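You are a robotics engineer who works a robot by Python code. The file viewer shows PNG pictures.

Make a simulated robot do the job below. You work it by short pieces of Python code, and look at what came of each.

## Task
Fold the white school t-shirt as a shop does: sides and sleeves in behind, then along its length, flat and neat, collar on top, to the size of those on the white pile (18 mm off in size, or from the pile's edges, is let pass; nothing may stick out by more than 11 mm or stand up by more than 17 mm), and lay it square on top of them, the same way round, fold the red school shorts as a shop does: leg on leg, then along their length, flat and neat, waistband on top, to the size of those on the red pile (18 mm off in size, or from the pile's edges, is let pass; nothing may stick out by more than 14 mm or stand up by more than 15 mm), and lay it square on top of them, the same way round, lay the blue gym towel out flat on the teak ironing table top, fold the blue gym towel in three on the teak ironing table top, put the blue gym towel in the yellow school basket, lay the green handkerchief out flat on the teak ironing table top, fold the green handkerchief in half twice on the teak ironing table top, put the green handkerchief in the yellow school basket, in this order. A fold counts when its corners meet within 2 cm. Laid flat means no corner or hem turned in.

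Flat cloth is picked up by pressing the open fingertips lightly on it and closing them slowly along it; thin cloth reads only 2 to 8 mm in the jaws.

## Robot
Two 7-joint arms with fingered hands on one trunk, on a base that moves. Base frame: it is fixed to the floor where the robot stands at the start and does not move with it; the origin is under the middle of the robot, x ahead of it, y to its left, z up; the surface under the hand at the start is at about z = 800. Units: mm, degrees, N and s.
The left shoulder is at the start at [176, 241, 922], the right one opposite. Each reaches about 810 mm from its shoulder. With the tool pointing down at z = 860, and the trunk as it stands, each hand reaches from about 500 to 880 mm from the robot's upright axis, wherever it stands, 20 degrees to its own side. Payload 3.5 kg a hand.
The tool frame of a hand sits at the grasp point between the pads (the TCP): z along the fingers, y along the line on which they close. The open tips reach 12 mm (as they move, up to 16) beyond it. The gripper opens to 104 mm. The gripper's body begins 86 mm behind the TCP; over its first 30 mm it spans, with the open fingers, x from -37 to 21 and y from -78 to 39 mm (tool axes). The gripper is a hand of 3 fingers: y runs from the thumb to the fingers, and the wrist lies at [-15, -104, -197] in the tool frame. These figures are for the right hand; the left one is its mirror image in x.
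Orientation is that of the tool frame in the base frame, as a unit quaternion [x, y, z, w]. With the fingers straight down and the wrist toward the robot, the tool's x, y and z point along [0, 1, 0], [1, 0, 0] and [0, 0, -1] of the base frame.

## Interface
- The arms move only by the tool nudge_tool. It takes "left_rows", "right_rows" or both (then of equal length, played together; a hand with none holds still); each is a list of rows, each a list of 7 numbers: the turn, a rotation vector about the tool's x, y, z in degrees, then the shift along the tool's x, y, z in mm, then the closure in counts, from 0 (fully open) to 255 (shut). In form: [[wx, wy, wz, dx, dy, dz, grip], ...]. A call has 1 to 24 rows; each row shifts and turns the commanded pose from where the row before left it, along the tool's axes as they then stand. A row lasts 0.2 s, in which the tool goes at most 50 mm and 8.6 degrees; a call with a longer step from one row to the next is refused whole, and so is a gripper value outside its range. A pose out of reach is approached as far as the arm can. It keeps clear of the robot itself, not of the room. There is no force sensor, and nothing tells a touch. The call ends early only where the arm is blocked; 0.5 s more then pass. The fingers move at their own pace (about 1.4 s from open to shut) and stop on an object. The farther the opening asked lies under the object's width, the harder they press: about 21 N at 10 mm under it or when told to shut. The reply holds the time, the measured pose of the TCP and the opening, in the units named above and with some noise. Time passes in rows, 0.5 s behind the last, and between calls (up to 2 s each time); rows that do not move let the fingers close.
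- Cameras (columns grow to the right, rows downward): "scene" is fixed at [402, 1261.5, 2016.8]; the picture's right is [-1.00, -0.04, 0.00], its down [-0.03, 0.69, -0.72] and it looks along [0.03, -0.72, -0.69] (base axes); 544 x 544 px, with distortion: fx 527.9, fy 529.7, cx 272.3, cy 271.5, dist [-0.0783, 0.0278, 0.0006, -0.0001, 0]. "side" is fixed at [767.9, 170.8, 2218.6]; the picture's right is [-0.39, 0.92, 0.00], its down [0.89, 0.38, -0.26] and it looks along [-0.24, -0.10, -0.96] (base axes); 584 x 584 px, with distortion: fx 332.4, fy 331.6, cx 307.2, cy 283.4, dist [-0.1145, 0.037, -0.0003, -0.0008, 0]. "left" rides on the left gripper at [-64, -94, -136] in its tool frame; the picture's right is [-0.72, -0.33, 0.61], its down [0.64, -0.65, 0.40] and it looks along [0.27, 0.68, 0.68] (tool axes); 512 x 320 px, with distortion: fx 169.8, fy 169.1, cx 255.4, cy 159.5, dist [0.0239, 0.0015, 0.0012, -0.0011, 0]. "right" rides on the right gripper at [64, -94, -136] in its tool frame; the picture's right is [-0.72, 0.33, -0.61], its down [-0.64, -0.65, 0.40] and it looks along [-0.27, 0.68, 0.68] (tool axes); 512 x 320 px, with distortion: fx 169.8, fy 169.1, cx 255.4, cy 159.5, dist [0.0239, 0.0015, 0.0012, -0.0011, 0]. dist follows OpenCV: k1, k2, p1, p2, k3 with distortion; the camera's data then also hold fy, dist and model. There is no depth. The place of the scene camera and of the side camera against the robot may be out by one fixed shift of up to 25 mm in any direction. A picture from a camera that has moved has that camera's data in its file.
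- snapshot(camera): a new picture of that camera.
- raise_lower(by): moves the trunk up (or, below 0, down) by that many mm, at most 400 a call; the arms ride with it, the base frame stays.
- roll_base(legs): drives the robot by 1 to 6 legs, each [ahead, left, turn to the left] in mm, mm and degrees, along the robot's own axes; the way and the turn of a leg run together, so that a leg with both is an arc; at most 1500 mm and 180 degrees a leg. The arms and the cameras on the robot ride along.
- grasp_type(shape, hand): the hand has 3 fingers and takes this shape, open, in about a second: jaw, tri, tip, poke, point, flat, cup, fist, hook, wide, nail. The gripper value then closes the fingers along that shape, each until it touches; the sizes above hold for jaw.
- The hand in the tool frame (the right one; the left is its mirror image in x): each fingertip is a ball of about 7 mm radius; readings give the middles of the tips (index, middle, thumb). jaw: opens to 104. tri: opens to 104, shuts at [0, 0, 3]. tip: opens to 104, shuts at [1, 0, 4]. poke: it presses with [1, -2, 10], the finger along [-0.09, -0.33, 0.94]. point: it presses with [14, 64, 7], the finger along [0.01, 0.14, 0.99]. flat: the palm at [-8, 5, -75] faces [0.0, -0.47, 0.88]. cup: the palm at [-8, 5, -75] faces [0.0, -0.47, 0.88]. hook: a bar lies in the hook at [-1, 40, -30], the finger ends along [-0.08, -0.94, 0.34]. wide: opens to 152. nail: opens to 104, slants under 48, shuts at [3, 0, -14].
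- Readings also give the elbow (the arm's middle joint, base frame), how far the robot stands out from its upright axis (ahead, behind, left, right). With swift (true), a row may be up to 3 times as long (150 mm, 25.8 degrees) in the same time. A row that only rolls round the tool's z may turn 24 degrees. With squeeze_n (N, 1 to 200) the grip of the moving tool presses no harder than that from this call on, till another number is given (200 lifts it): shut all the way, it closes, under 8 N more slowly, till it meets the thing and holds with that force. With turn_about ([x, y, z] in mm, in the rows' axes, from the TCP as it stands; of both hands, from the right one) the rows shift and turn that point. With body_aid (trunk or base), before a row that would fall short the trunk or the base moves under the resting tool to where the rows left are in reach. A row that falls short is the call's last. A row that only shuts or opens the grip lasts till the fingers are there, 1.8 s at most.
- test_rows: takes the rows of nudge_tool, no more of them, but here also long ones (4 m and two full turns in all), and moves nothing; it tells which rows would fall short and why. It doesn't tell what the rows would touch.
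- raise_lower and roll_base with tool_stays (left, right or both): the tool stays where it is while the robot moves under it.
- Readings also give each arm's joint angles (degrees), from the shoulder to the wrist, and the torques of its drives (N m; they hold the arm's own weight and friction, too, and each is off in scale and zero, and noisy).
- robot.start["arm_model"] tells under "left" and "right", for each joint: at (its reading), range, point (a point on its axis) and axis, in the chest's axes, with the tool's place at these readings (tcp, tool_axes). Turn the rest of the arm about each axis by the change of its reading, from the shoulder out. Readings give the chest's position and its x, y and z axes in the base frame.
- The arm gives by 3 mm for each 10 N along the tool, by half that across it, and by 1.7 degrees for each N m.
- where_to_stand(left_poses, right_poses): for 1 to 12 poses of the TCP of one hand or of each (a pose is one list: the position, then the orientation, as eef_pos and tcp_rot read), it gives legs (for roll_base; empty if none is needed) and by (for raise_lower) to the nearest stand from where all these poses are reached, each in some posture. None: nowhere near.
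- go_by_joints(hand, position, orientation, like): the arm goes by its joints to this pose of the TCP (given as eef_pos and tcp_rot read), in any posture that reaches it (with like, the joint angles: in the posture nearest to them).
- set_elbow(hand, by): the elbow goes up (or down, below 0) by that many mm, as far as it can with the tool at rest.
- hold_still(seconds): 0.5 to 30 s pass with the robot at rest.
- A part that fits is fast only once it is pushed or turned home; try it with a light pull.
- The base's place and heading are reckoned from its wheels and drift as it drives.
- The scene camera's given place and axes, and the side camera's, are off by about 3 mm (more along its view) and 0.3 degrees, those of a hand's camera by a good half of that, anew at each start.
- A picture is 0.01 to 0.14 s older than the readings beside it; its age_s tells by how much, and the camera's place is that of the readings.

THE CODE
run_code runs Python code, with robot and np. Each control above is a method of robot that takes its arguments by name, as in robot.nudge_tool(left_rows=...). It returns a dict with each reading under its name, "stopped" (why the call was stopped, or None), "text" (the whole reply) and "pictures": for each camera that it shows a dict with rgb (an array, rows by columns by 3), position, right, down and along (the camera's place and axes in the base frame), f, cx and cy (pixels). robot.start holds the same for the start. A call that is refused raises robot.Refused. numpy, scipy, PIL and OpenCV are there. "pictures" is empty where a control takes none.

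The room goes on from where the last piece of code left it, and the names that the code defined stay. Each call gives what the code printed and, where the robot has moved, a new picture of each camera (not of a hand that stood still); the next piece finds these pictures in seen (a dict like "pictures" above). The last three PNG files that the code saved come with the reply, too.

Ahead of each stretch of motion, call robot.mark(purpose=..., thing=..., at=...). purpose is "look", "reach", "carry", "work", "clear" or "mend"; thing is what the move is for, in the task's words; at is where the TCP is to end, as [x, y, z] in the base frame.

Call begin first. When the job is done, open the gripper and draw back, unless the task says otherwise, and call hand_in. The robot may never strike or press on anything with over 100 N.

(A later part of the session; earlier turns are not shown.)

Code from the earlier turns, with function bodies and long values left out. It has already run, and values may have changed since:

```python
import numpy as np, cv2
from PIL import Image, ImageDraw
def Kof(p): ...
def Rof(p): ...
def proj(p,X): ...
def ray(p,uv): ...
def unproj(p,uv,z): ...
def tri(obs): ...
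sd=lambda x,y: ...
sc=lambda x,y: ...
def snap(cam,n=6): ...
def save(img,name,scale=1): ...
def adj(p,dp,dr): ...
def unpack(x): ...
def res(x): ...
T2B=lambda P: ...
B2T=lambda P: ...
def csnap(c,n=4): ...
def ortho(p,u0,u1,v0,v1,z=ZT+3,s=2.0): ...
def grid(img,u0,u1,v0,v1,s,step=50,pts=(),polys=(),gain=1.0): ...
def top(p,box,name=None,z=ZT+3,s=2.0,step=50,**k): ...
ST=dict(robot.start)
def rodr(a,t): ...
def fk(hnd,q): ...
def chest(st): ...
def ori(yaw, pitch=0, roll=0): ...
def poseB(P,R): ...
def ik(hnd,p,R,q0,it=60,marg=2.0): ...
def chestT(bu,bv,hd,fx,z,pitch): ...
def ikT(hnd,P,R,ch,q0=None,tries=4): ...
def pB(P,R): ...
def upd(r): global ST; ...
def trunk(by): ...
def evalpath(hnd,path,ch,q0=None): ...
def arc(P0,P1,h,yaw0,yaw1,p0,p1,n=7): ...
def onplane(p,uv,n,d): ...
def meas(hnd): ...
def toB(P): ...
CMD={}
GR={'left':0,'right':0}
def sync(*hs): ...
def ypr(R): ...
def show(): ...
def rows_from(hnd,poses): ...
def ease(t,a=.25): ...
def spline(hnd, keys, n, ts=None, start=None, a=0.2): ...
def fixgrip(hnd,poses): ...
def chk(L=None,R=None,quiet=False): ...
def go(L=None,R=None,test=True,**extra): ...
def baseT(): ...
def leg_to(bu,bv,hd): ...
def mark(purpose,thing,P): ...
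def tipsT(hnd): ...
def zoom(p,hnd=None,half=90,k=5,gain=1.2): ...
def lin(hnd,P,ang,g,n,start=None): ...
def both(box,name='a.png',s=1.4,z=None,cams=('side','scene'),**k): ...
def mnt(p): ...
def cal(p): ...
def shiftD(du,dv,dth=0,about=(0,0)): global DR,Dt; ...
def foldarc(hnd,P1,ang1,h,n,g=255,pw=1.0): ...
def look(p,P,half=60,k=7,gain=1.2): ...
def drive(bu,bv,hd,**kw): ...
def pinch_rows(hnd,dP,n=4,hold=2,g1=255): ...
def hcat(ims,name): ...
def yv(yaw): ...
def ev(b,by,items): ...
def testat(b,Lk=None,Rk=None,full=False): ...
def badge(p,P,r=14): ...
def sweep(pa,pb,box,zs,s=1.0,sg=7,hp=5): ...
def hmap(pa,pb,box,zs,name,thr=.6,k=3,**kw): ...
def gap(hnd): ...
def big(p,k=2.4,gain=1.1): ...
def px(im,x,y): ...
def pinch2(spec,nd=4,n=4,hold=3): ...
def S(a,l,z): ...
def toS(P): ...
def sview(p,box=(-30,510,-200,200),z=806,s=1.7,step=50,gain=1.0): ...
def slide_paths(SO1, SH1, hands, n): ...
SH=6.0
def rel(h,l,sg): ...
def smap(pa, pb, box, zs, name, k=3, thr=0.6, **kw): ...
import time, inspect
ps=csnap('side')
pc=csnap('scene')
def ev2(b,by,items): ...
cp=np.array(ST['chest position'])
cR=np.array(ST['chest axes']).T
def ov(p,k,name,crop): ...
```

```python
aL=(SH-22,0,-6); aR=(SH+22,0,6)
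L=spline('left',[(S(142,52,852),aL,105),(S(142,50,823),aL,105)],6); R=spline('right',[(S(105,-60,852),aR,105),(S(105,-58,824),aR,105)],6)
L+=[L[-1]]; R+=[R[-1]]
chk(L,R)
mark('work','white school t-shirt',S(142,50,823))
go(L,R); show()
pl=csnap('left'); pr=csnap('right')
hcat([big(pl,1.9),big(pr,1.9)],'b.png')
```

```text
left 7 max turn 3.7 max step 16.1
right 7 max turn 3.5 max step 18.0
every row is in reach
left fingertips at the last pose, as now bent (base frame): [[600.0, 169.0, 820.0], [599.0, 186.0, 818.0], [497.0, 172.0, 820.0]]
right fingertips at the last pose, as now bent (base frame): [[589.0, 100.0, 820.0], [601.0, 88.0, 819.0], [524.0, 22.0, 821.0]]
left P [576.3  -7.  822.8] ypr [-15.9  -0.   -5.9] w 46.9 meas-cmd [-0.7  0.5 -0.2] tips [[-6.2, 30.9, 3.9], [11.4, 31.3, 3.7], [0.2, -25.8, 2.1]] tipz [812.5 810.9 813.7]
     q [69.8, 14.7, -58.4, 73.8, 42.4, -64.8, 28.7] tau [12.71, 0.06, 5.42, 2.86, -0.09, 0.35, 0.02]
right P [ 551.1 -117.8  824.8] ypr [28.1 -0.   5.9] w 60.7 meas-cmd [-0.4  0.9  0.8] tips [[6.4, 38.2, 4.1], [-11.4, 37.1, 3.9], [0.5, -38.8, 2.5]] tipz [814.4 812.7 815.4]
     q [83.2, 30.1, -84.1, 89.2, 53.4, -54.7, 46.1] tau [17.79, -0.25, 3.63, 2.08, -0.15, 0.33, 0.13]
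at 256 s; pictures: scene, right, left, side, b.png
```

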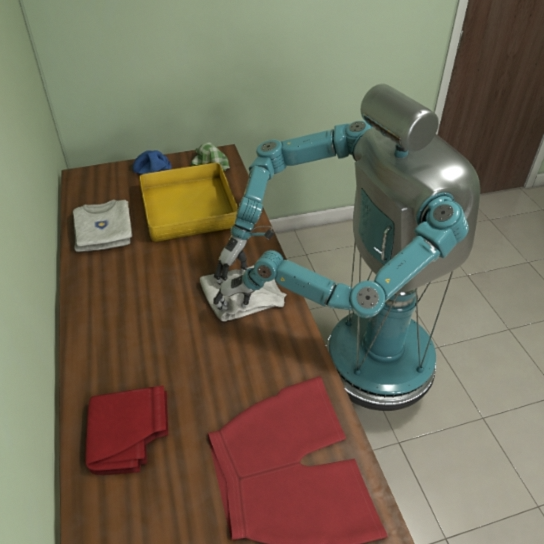

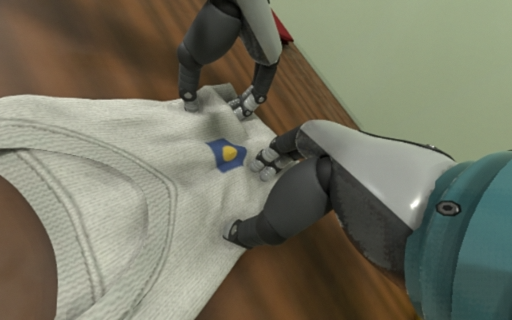

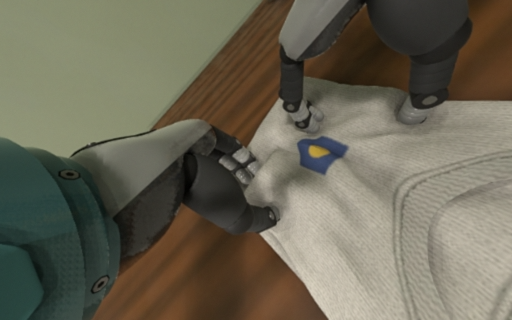

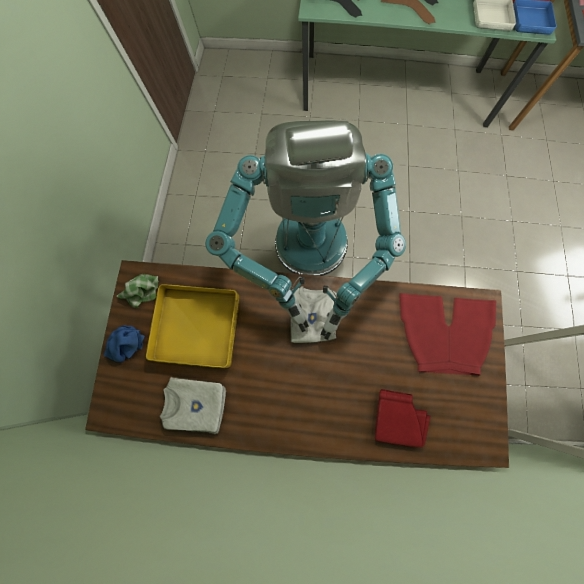

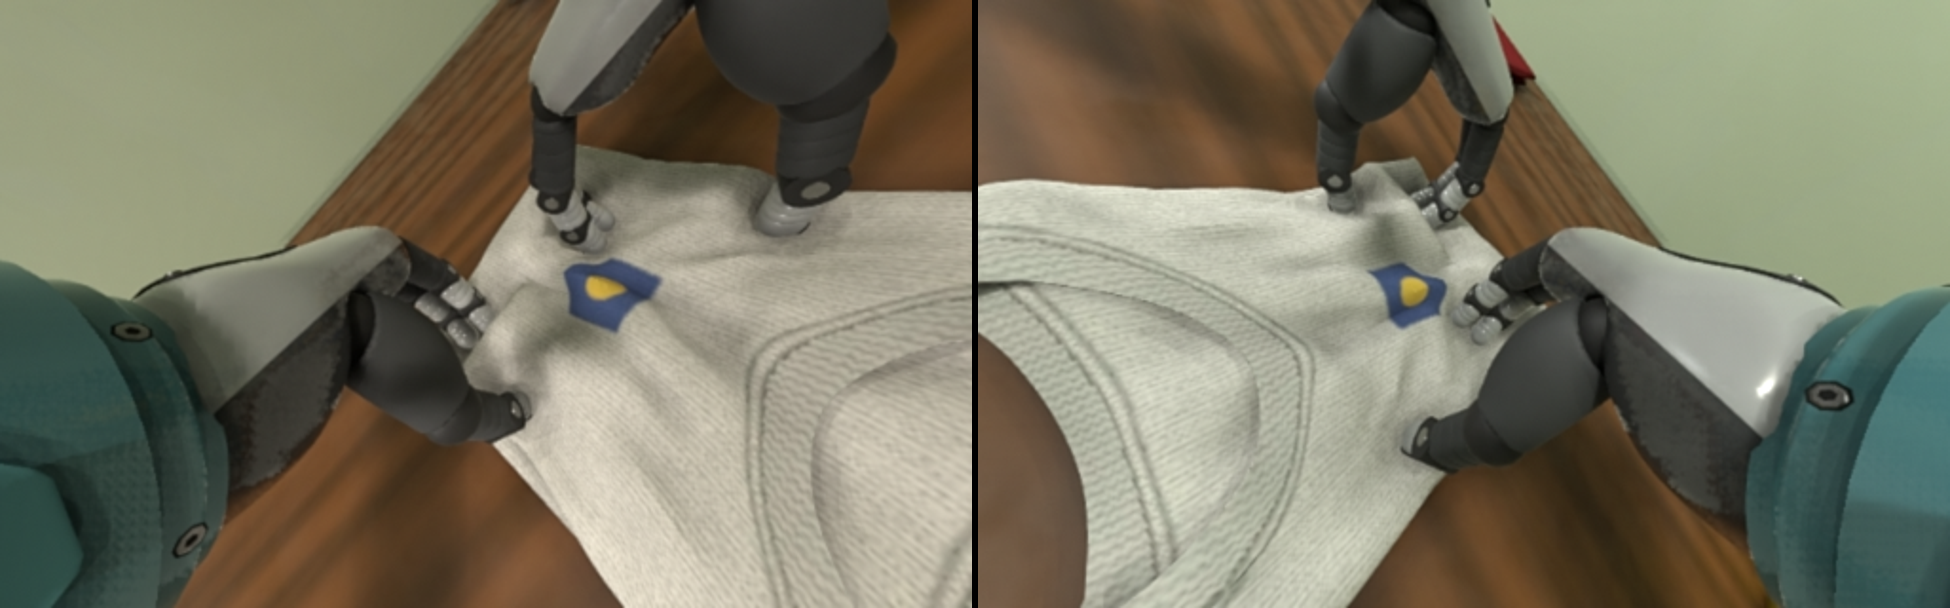

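```python
L0=[(CMD['left'][0],CMD['left'][1],92)]*2; R0=[(CMD['right'][0],CMD['right'][1],105)]*2
GR['left']=92
SO1=np.array([318.,-72.]); SH1=3.
L,R,c=slide_paths(SO1,SH1,{'left':(142,50,825,(SH1-22,0,-6)),'right':(105,-58,826,(SH1+22,0,6))},10)
GR['left']=105
L=L0+L; R=R0+R
chk(L,R); print(L[-1][0],R[-1][0])
mark('carry','white school t-shirt',L[-1][0])
go(L,R); SO=SO1; SH=SH1; show()
pl=csnap('left'); pr=csnap('right')
hcat([big(pl,1.9),big(pr,1.9)],'b.png')
hcat([sview(p,(-80,240,-130,130),z=812,s=2.2) for p in (pl,pr,csnap('side'))],'a.png')
```

```text
left 12 max turn 0.4 max step 15.0
right 12 max turn 0.4 max step 15.7
every row is in reach
left fingertips at the last pose, as now bent (base frame): [[467.0, 123.0, 822.0], [466.0, 140.0, 821.0], [410.0, 130.0, 823.0]]
right fingertips at the last pose, as now bent (base frame): [[465.0, 46.0, 822.0], [476.0, 33.0, 820.0], [413.0, -12.0, 822.0]]
[457.18859612 -14.63681748 825.        ] [ 425.89158661 -124.42523761  826.        ]
left P [457.2 -15.  825.4] ypr [-19.   -0.1  -6.2] w 58.2 meas-cmd [ 0.  -0.3  0.4] tips [[-6.6, 37.4, 4.0], [11.0, 38.0, 4.1], [0.3, -34.6, 2.6]] tipz [815.1 813.1 815.9]
     q [60.5, 26.9, -60.3, 107.7, 37.2, -75.2, 42.7] tau [10.73, 0.34, 5.39, 2.59, -0.21, 0.45, 0.01]
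right P [ 427.9 -124.8  826. ] ypr [24.9 -0.1  6.3] w 47.4 meas-cmd [ 2.  -0.4 -0. ] tips [[5.7, 28.8, 4.0], [-10.6, 31.9, 3.0], [0.6, -30.8, 3.6]] tipz [815.6 814.8 815.6]
     q [78.9, 38.6, -86.5, 120.7, 37.6, -69.2, 70.8] tau [15.79, -0.37, 3.59, 2.09, -0.26, 0.31, 0.06]
at 260 s; pictures: scene, right, left, side, b.png, a.png
```

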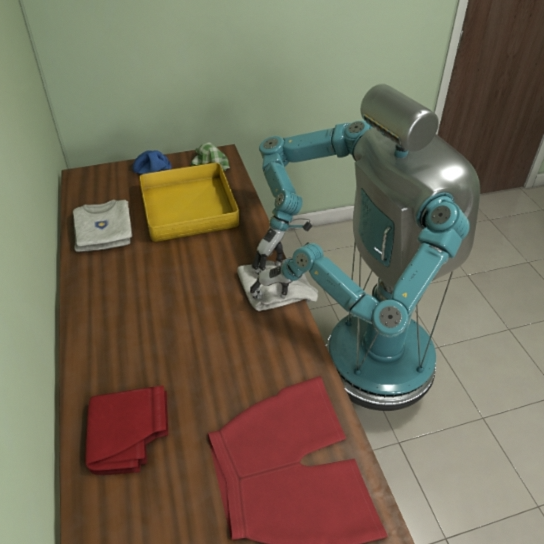

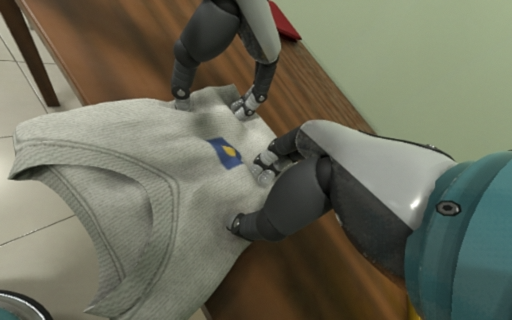

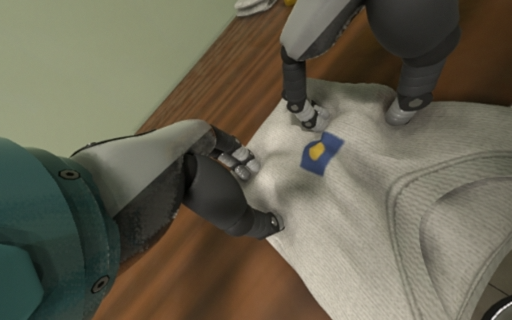

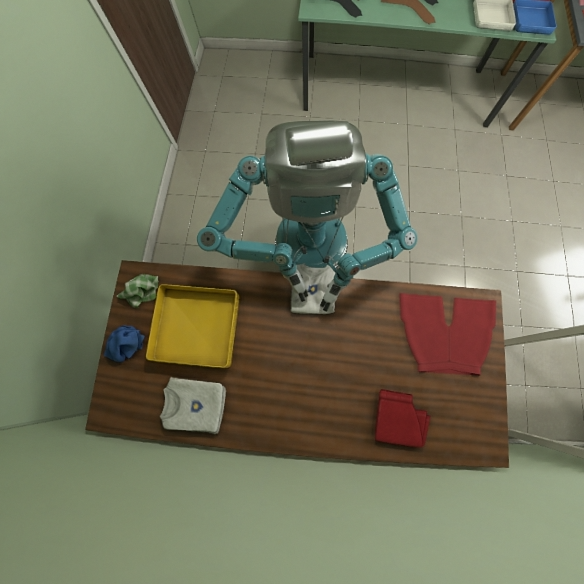

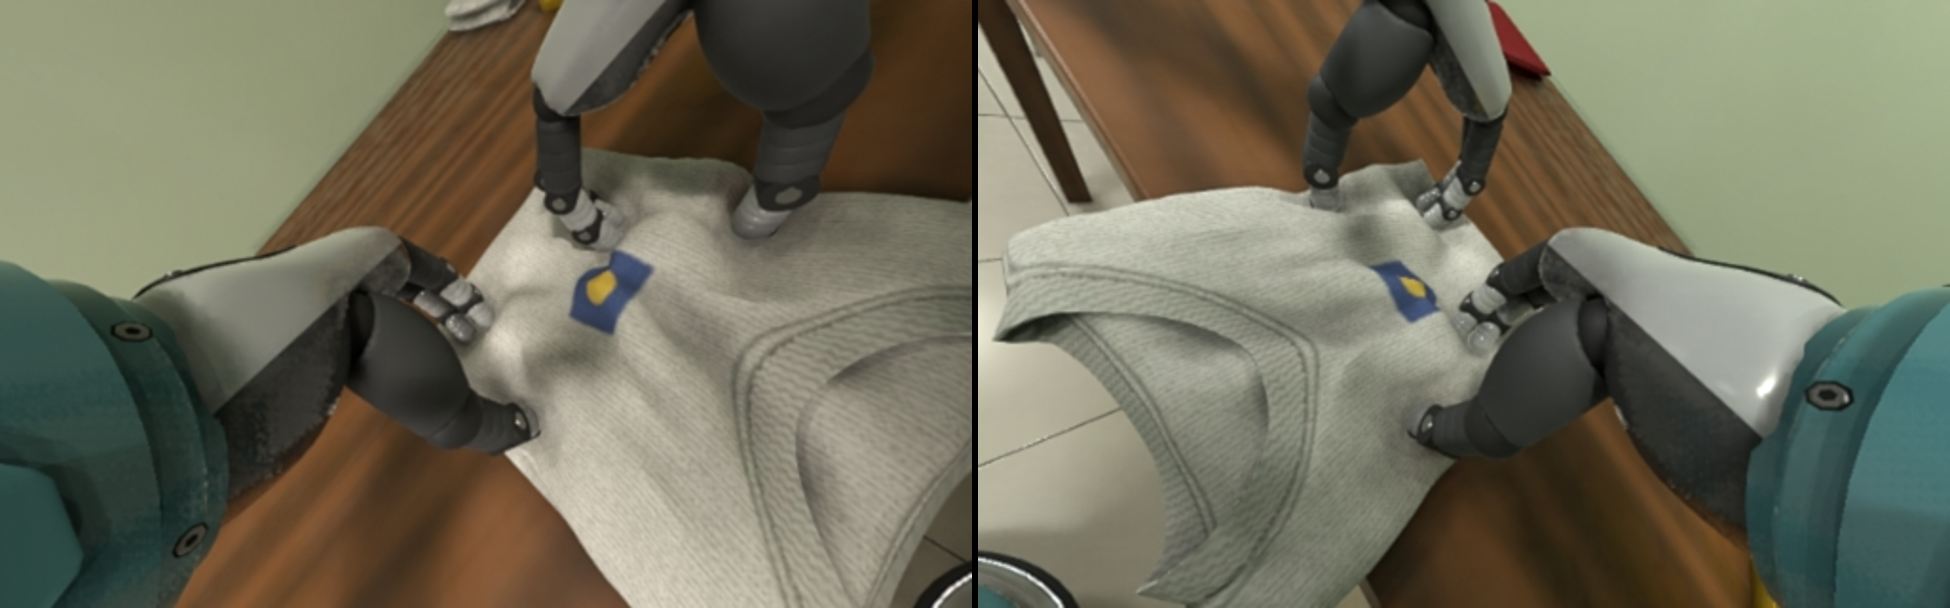

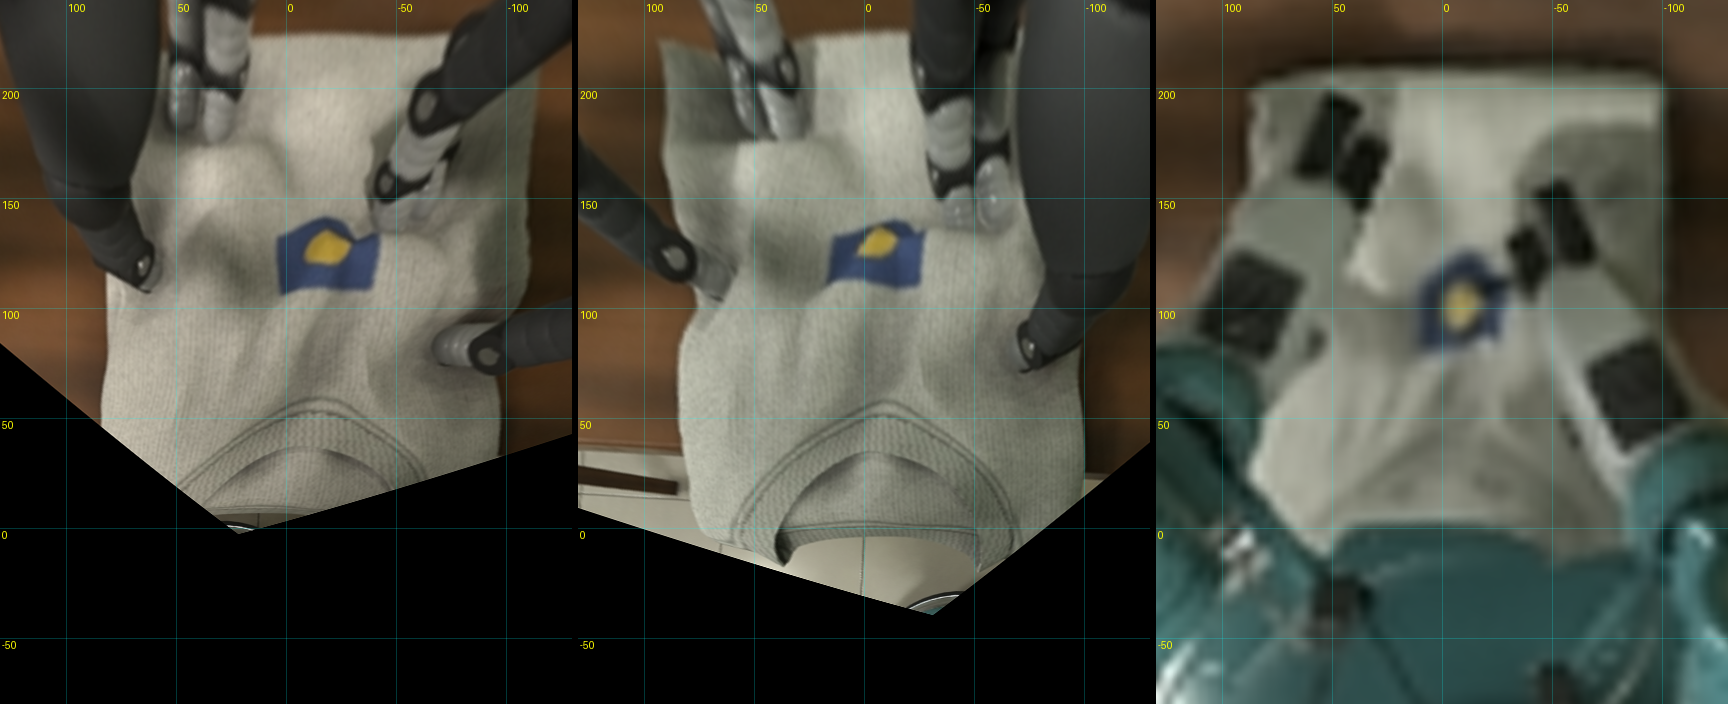

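```python
GL=S(18,68,800); GRt=S(14,-55,800)
aGL=(SH-68,55,0); aGR=(SH-24,55,0)
print(GL,GRt)
PR0=CMD['right'][0]; aR0=tuple(ypr(CMD['right'][1]))
for b in ((-270,20,-8),(-250,80,-15),(-270,-40,0)):
    print(b, testat(b,[(GL+[-30,40,30],aGL),(GL,aGL),(GL,aGL)],[(PR0,aR0),(GRt+[-50,20,20],aGR),(GRt,aGR)]))
    ev2(b,200,[('left',GL,aGL),('right',GRt,aGR),('right',PR0,aR0)])
print('final')
for by in (140,170,200):
  for b in ((145,-700,23),(145,-660,20),(150,-680,27)):
    ev2(b,by,[('left',(875,-593,857),(10,30,0)),('right',(998,-596,857),(60,50,0))])
```

```text
[332.4164866   -3.15114442 800.        ] [ 334.85929108 -126.19192102  800.        ]
(-270, 20, -8) every row is in reach
(-270, 20, -8) 200  | l e0 q[35, 21, -30, 74, 127, -38, -99] | r e0 q[35, 5, -56, 81, -70, -66, 90] | r e0 q[88, 6, -82, 35, 87, -47, -6]
(-250, 80, -15) every row is in reach
(-250, 80, -15) 200  | l e0 q[25, 17, -20, 84, 112, -33, -90] | r e0 q[30, 4, -49, 84, -74, -54, 88] | r e0 q[89, -2, -78, 21, 93, -50, -23]
(-270, -40, 0) every row is in reach
(-270, -40, 0) 200  | l e0 q[42, 19, -35, 63, 132, -46, -102] | r e0 q[37, 7, -62, 82, -66, -79, 91] | r e0 q[89, 18, -87, 55, 77, -45, 16]
final
(145, -700, 23) 140  | l e1 q[93, -21, -89, 42, 13, -51, 77] | r e1 q[85, 17, -30, 11, 130, -48, -102]
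(145, -660, 20) 140  | l e4 q[93, -21, -90, 44, 13, -55, 81] | r e5 q[85, 17, -32, 11, 131, -50, -102]
(150, -680, 27) 140  | l e34 q[96, -21, -98, 47, 17, -49, 85] | r e0 q[70, 33, -32, 41, 132, -39, -89]
(145, -700, 23) 170  | l e10 q[88, -21, -90, 38, 10, -45, 80] | r e19 q[85, 14, -110, 4, 36, 49, 67]
(145, -660, 20) 170  | l e13 q[88, -21, -90, 40, 9, -50, 82] | r e25 q[86, 15, -112, 4, 36, 51, 68]
(150, -680, 27) 170  | l e45 q[91, -21, -99, 42, 13, -45, 87] | r e1 q[78, 23, -28, 11, 134, -51, -106]
(145, -700, 23) 200  | l e22 q[82, -21, -90, 33, 5, -40, 82] | r e38 q[85, 24, -107, 27, 43, 35, 52]
(145, -660, 20) 200  | l e24 q[82, -21, -90, 35, 4, -44, 84] | r e42 q[84, 23, -105, 24, 36, 39, 57]
(150, -680, 27) 200  | l e53 q[84, -21, -99, 38, 8, -40, 89] | r e21 q[78, 18, -13, 4, 123, -52, -114]
at 260 s; pictures: scene, side
```

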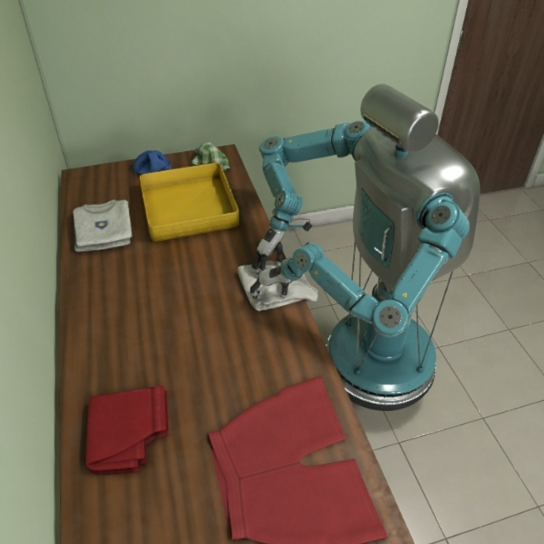

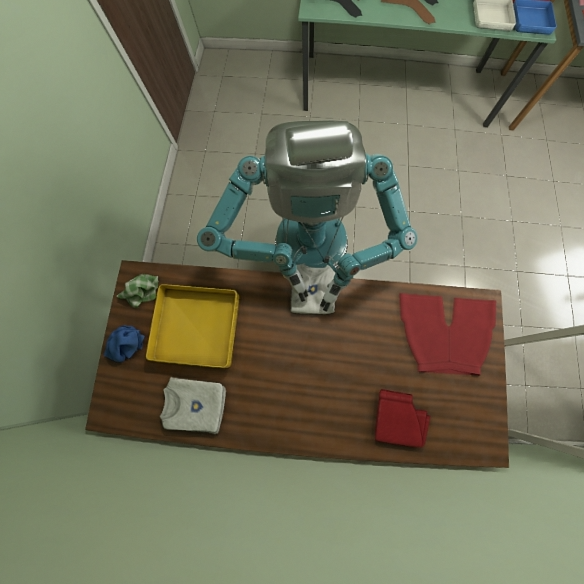

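```python
def margin(b,by,hn,P,a):
    ch=chestT(*b,*trunk(by)); R=ori(*a); P=np.array(P,float)
    q,e=ikT(hn,P-[70,0,0],R,ch,q0=[85,20,-75,60,90,-50,-30],tries=2)
    if e>1.5: return -99
    for d in range(-60,81,10):
        q,e=ikT(hn,P+[d,0,0],R,ch,q0=q,tries=0)
        if e>1.5 or q[3]<12: return d-10
    return 80
t0=time.time()
for by in (110,140):
  for b in ((145,-680,20),(145,-620,20),(145,-620,15),(145,-560,15)):
    print(by,b,'L',[margin(b,by,'left',(875,-593,860),a) for a in ((10,30,0),(-5,30,0),(-5,40,0))],'R',[margin(b,by,'right',(995,-596,860),a) for a in ((55,50,0),(47,50,0),(47,40,-10))])
print(time.time()-t0)
```

```text
110 (145, -680, 20) L [20, 50, 60] R [30, 50, 60]
110 (145, -620, 20) L [-40, 10, 20] R [30, 60, 60]
110 (145, -620, 15) L [10, 50, 60] R [10, 40, 50]
110 (145, -560, 15) L [-70, 0, 20] R [10, 40, 50]
140 (145, -680, 20) L [10, 30, 40] R [10, 30, 40]
140 (145, -620, 20) L [-50, 0, 10] R [10, 40, 50]
140 (145, -620, 15) L [0, 40, 50] R [-10, 20, 30]
140 (145, -560, 15) L [-99, -10, 0] R [-10, 20, 30]
3.6011641025543213
at 260 s; pictures: none, as the robot has not moved
```

```python
PL,RL=CMD['left']; PR,RR=CMD['right']
L=[(PL+[0,0,1],RL,75),(PL+[0,0,8],RL,65),(PL+[-3,5,30],RL,55),(PL+[-12,25,55],RL,45)]
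R=[(PR+[0,0,1],RR,92)]*4
aGL=(SH-75,55,0); aGR=(SH-32,55,0)
preL=GL-yv(aGL[0])*75+[-12,0,8]
mark('reach','white school t-shirt',preL)
go(L,R)
drive(-250,20,-10,tool_stays='right')
show()
L=spline('left',[(preL+[0,25,35],(SH-55,35,0),30),(preL,aGL,25)],13)
chk(L,None)
go(L,None); show()
pl=csnap('left'); pr=csnap('right'); pc=csnap('scene')
hcat([big(pl,1.9),big(pr,1.9)],'b.png')
```

```text
base [-242.8   24.1  -10.5] t 266.5
left P [274.6  -4.7 879.6] ypr [-35.6  -0.1  -6.1] w 87.7 meas-cmd [0. 0. 0.] tips [[-6.5, 49.8, 4.1], [10.8, 50.6, 4.3], [-0.5, -50.8, 3.1]] tipz [869.2 867.1 869.6]
     q [64.0, 31.4, -55.3, 115.1, 44.2, -81.8, 42.8] tau [9.97, 1.27, 5.78, 2.24, -0.4, 0.49, 0.05]
right P [ 428.2 -125.9  827.3] ypr [24.7 -0.   6.1] w 66.0 meas-cmd [0. 0. 0.] tips [[5.6, 39.9, 4.3], [-11.3, 39.1, 3.4], [-0.4, -41.2, 3.0]] tipz [816.6 815.7 817.3]
     q [86.1, 8.3, -79.1, 45.6, 78.6, -48.5, 1.3] tau [22.29, -0.74, 2.55, 2.49, 0.0, 0.77, 0.22]
left 13 max turn 6.5 max step 24.1
every row is in reach
left fingertips at the last pose, as now bent (base frame): [[272.0, 129.0, 847.0], [286.0, 139.0, 847.0], [242.0, 180.0, 764.0]]
left P [297.6  68.8 807. ] ypr [-72.1  55.4  -0.1] w 96.5 meas-cmd [ 0.3  0.6 -1. ] tips [[-6.1, 54.0, 3.6], [10.4, 54.1, 3.7], [0.3, -55.5, 3.6]] tipz [842.4 842.4 752.3]
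     q [54.2, 54.4, -80.4, 87.2, 22.7, 39.2, 33.8] tau [8.34, 5.17, 5.5, 2.08, 0.27, 0.77, 0.15]
right P [ 428.6 -125.9  827.1] ypr [24.7 -0.2  5.9] w 66.0 meas-cmd [ 0.4 -0.  -0.2] tips [[5.6, 39.9, 4.3], [-11.3, 39.1, 3.4], [-0.4, -41.2, 3.0]] tipz [816.3 815.4 817.2]
     q [86.1, 8.3, -79.2, 45.6, 78.5, -48.5, 1.4] tau [22.12, -1.22, 2.73, 2.02, 0.07, 0.69, 0.1]
at 269 s; pictures: scene, right, left, side, b.png
```

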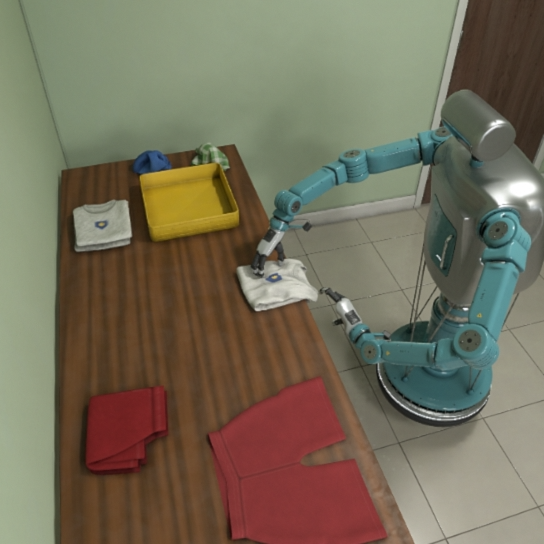

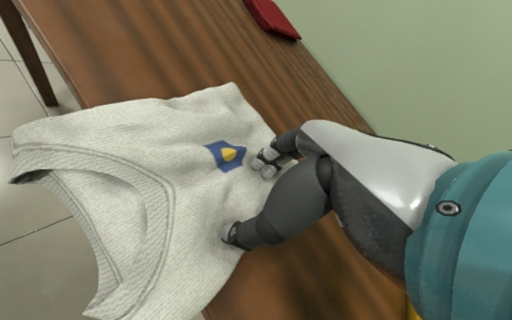

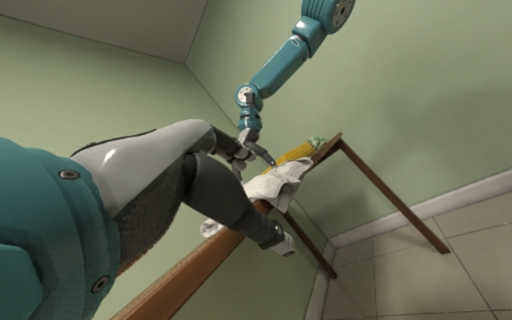

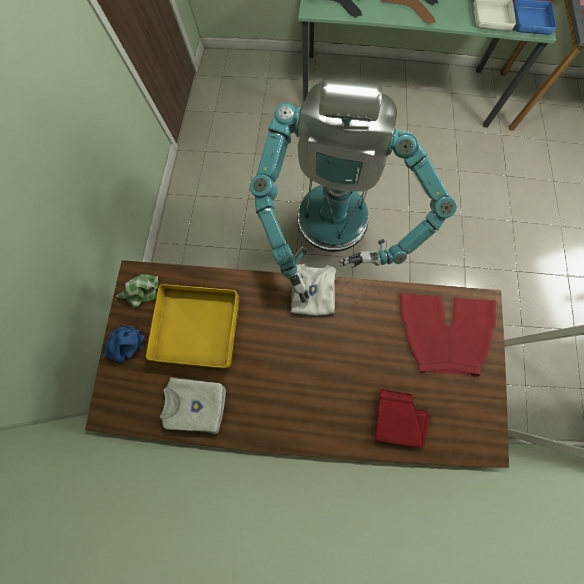

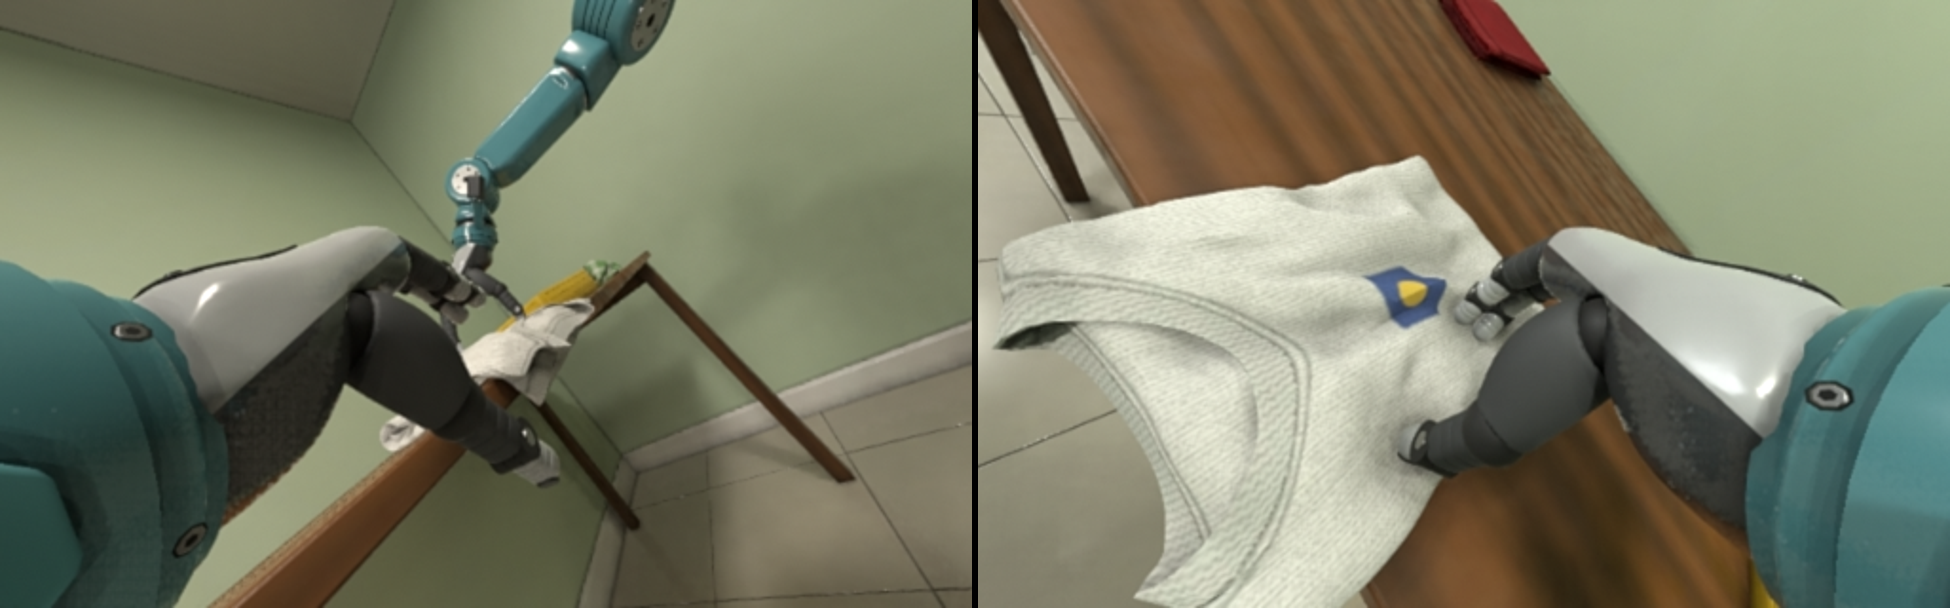

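```python
pl=csnap('left',8)
def vplane(p,P0,ex,box,s=5,gain=1.0,step=20):
    # view on a vertical plane through P0 (table frame) along direction ex (deg); box=(x0,x1,z0,z1), x to the right
    x=np.arange(box[0],box[1],1/s); z=np.arange(box[3],box[2],-1/s); Z,X=np.meshgrid(z,x,indexing='ij')
    P=np.dstack([P0[0]+X*yv(ex)[0],P0[1]+X*yv(ex)[1],Z]).reshape(-1,3)
    uv=proj(p,T2B(P)).reshape(Z.shape+(2,)).astype(np.float32)
    im=Image.fromarray(np.clip(cv2.remap(np.asarray(p['rgb'],np.float32),uv[...,0],uv[...,1],cv2.INTER_CUBIC)*gain,0,255).astype(np.uint8)); d=ImageDraw.Draw(im,'RGBA')
    for xx in range(int(np.ceil(box[0]/step)*step),box[1],step):
        d.line([((xx-box[0])*s,0),((xx-box[0])*s,im.size[1])],fill=(0,255,255,70)); d.text(((xx-box[0])*s+2,2),str(xx),fill=(255,255,0))
    for zz in range(int(np.ceil(box[2]/step)*step),box[3],step):
        d.line([(0,(box[3]-zz)*s),(im.size[0],(box[3]-zz)*s)],fill=(0,255,255,70)); d.text((2,(box[3]-zz)*s+2),str(zz),fill=(255,255,0))
    return im
hcat([look(pl,np.array([330,-10,805.]),110,4,1.1) if False else vplane(pl,S(0,85,0),SH+180,(-110,90,730,870),s=4.5,gain=1.1), vplane(pc,S(0,85,0),SH+180,(-110,90,730,870),s=4.5)],'a.png')
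im=Image.fromarray(np.clip(pl['rgb']*1.1,0,255).astype(np.uint8)).crop((225,135,335,235)).resize((1100,1000),Image.BICUBIC).rotate(-43,Image.BICUBIC); im.save('b.png')
```

```text
at 269 s; pictures: a.png, b.png
```

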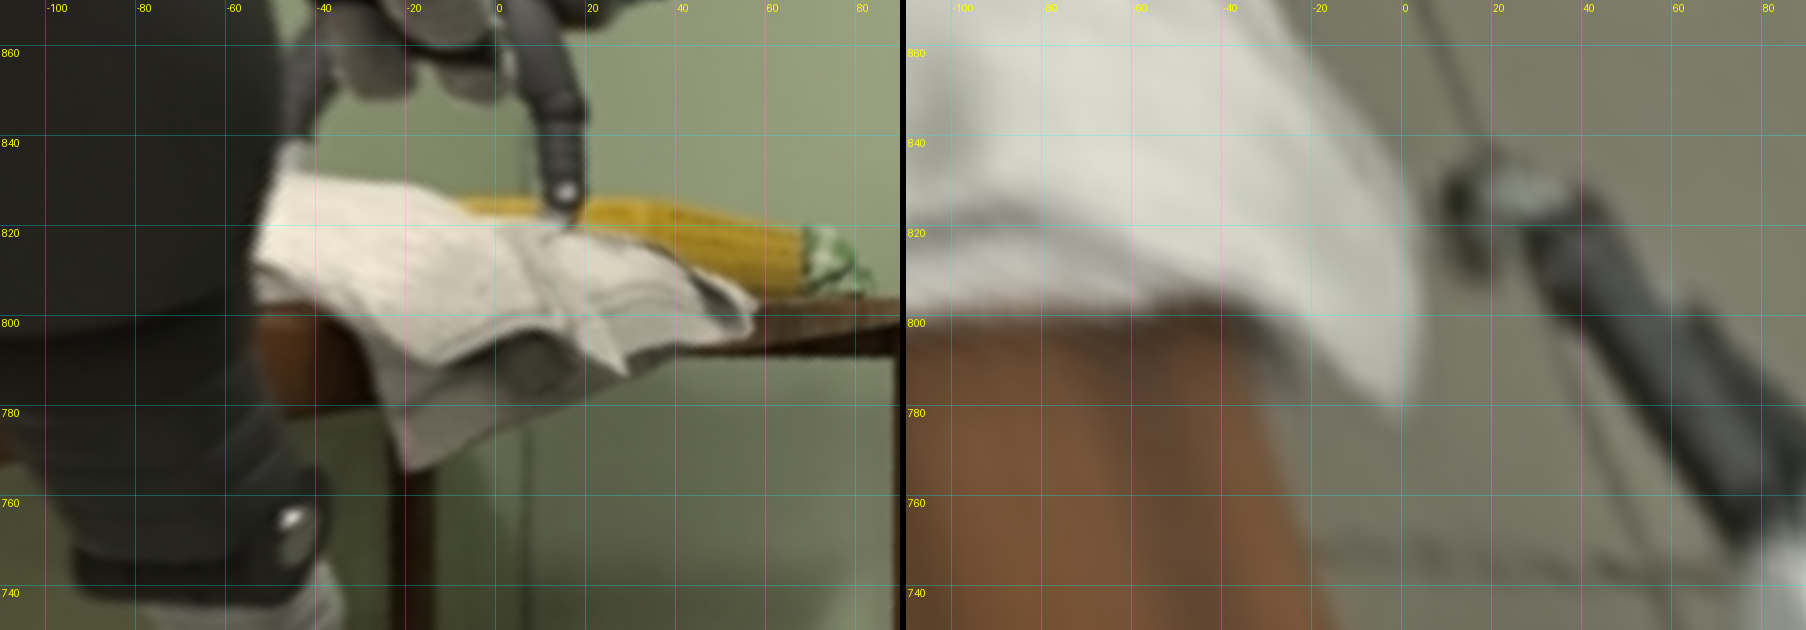

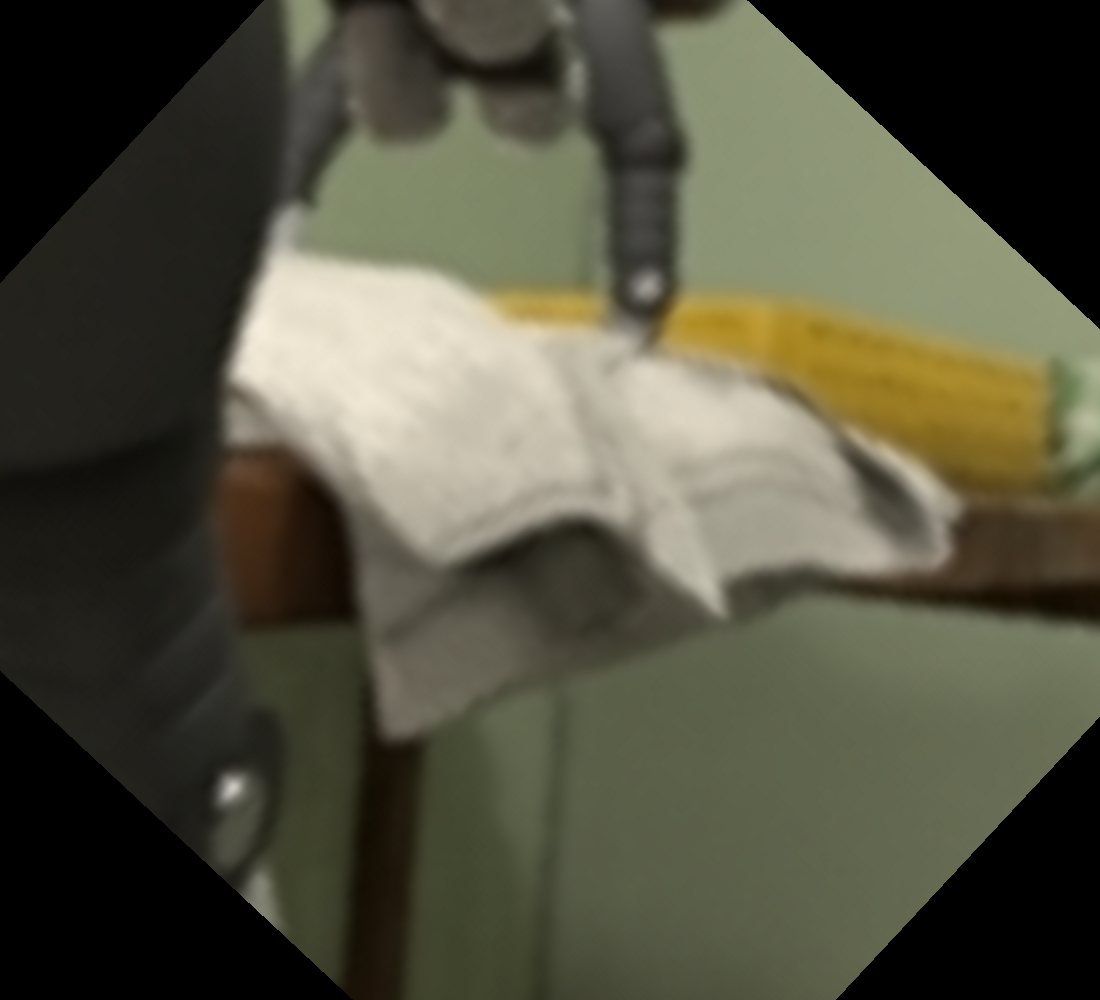

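```python
def px(p,P): return tuple(proj(p,T2B(np.array(P,float)))[0])
pc=csnap('scene',8); pr=csnap('right',6); ps=csnap('side',8)
print('cams',B2T(pl['position']),B2T(pc['position']),B2T(pr['position']))
for nm,A,Bq in (('shoulder',S(13,85,789),S(1,85,777)),('hem',S(20,85,765),S(19,85,782))):
    X,res=tri([(pl,px(pl,A)),(pc,px(pc,Bq))]); Xt=B2T(X); print(nm,np.round(Xt,1),np.round(toS(Xt),1),np.round(res,1))
hcat([top(pr,(280,420,-220,120),z=800.5,s=3,step=20),vplane(pl,np.array([349.,0]),-90,(-140,220,730,860),s=2.6,gain=1.2)],'a.png')
hcat([look(pc,S(10,85,790),22,18,1.2),look(ps,S(10,40,800),22,18,1.0)],'b.png')
```

```text
cams [186.15912541 205.34587539 804.8772    ] [ 772.44815834 1083.71425607 2014.28598969] [ 323.55481552 -120.71812952  970.07528   ]
shoulder [319.2  23.8 789.8] [ 6.2 95.6] [0.1 0.1]
hem [332.1   8.6 768.4] [18.3 79.7] [5.9 5.9]
(picture shrunk)
at 269 s; pictures: a.png, b.png
```

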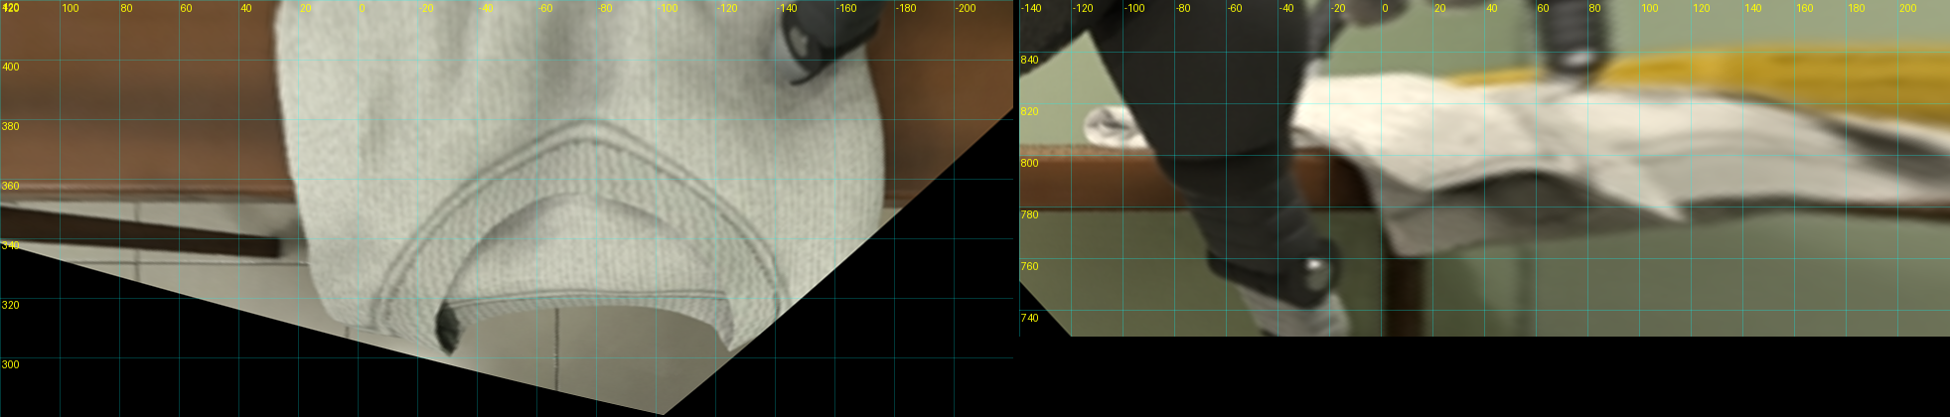

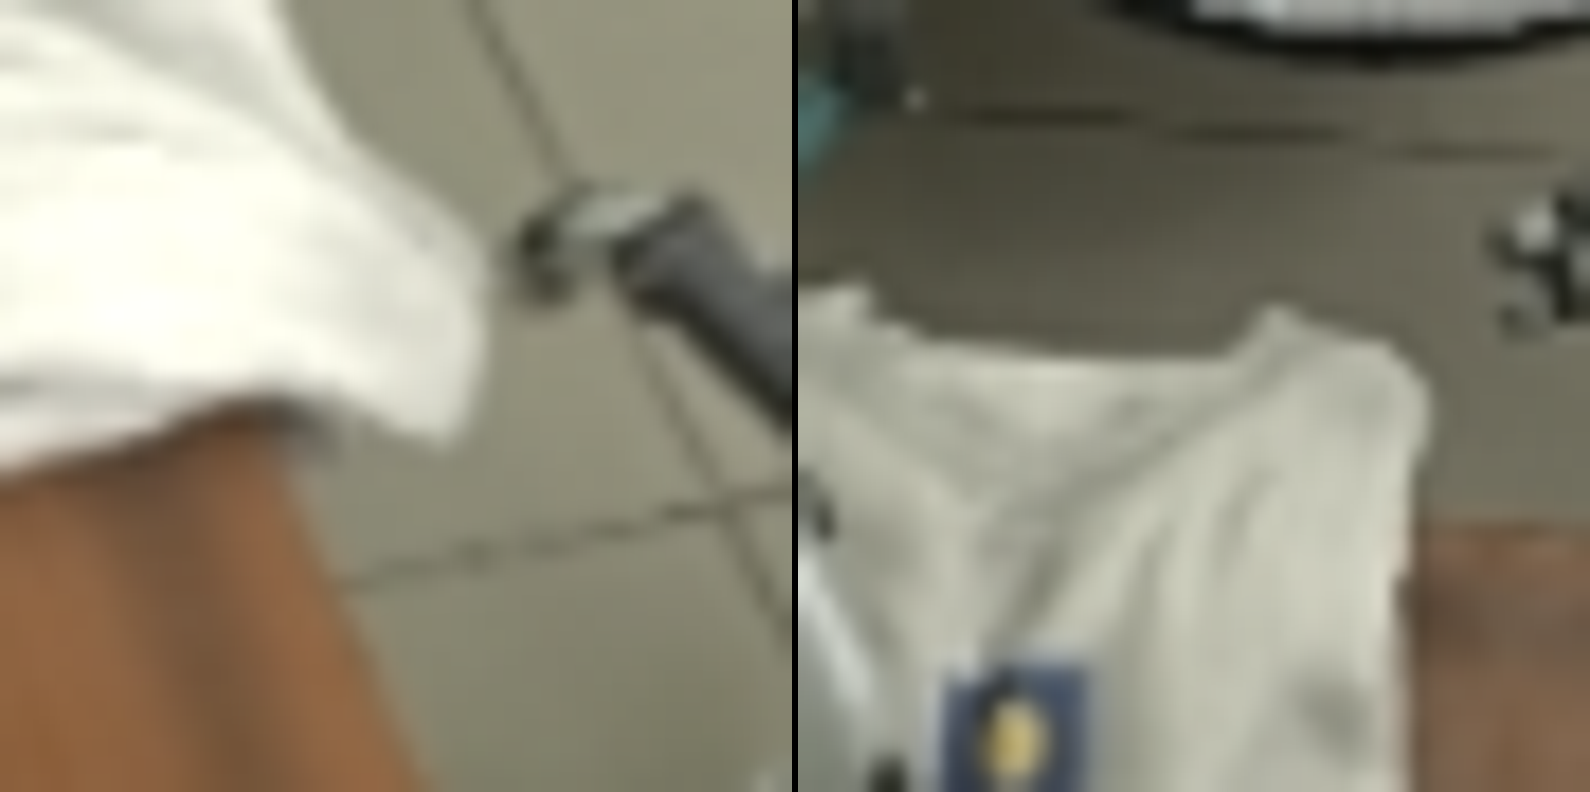

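```python
def yg(g): return np.interp(g,[0,25,40,105,150,168,200,255],[59.5,55.3,51.5,38.5,29,25,18.5,8])
def bythumb(rows): return [(P-R@np.array([0,-yg(g),3.]),R,g) for P,R,g in rows]
def thumb_now(h): P,R=CMD[h]; return P+R@np.array([0,-yg(GR[h]),3.])
def tspline(h,keys,n,**k): return bythumb(spline(h,keys,n,start=(thumb_now(h),ypr(CMD[h][1]),GR[h]),**k))
print(thumb_now('left'),tipsT('left'))
L=tspline('left',[((322,32,744),(-52,66,0),25),((354,-2,749),(-46,68,0),25),((356,-6,763),(-46,68,0),25),((344,-6,769),(-48,68,0),25),((338,-6,780),(-54,66,0),25),((335,-6,794),(-62,62,0),25)],18)
for P,R,g in L[::2]: print(np.round(P+R@[0,-55.3,3]),np.round(P+R@[0,54,3]))
chk(L,None)
mark('reach','white school t-shirt',L[-1][0])
go(L,None); show()
pl=csnap('left',6); pr=csnap('right')
def rcrop(p,box,k,rot,gain=1.1): return Image.fromarray(np.clip(p['rgb']*gain,0,255).astype(np.uint8)).crop(box).resize(((box[2]-box[0])*k,(box[3]-box[1])*k),Image.BICUBIC).rotate(rot,Image.BICUBIC)
hcat([rcrop(pl,(200,130,400,320),5,-43),big(pr,1.8)],'b.png')
```

```text
[288.19796662  96.00726412 760.98016264] [[302.21656345  34.89250814 849.39013437]
 [317.96015384  39.83307589 849.37780752]
 [288.96980034  96.03751134 759.29561816]]
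[288.  95. 760.] [308.  36. 850.]
[290.  85. 754.] [313.  32. 847.]
[300.  66. 748.] [325.  21. 844.]
[314.  44. 744.] [341.   6. 843.]
[335.  17. 745.] [363. -15. 845.]
[356.  -5. 757.] [384. -34. 858.]
[340.  -6. 775.] [366. -39. 876.]
[336.  -6. 787.] [361. -46. 885.]
[335.  -6. 793.] [359. -51. 890.]
left 18 max turn 3.9 max step 20.0
every row is in reach
left fingertips at the last pose, as now bent (base frame): [[351.0, 59.0, 890.0], [363.0, 72.0, 890.0], [317.0, 99.0, 794.0]]
left P [345.1 -26.5 842.9] ypr [-61.9  62.    0.1] w 96.5 meas-cmd [-0.9  0.  -1.3] tips [[-6.1, 54.0, 3.6], [10.4, 54.1, 3.7], [0.3, -55.5, 3.6]] tipz [881.9 881.9 785.2]
     q [50.0, 39.1, -68.4, 85.7, 35.9, 25.8, 15.9] tau [8.75, 3.13, 5.8, 3.43, 0.19, 0.78, 0.07]
right P [ 428.5 -125.9  827.1] ypr [24.7 -0.1  6.1] w 66.0 meas-cmd [ 0.3  0.  -0.2] tips [[5.6, 39.9, 4.3], [-11.3, 39.1, 3.4], [-0.4, -41.2, 3.0]] tipz [816.3 815.4 817.2]
     q [86.1, 8.3, -79.1, 45.6, 78.5, -48.5, 1.4] tau [22.31, -1.15, 2.65, 2.17, 0.05, 0.65, 0.14]
at 273 s; pictures: scene, left, side, b.png
```

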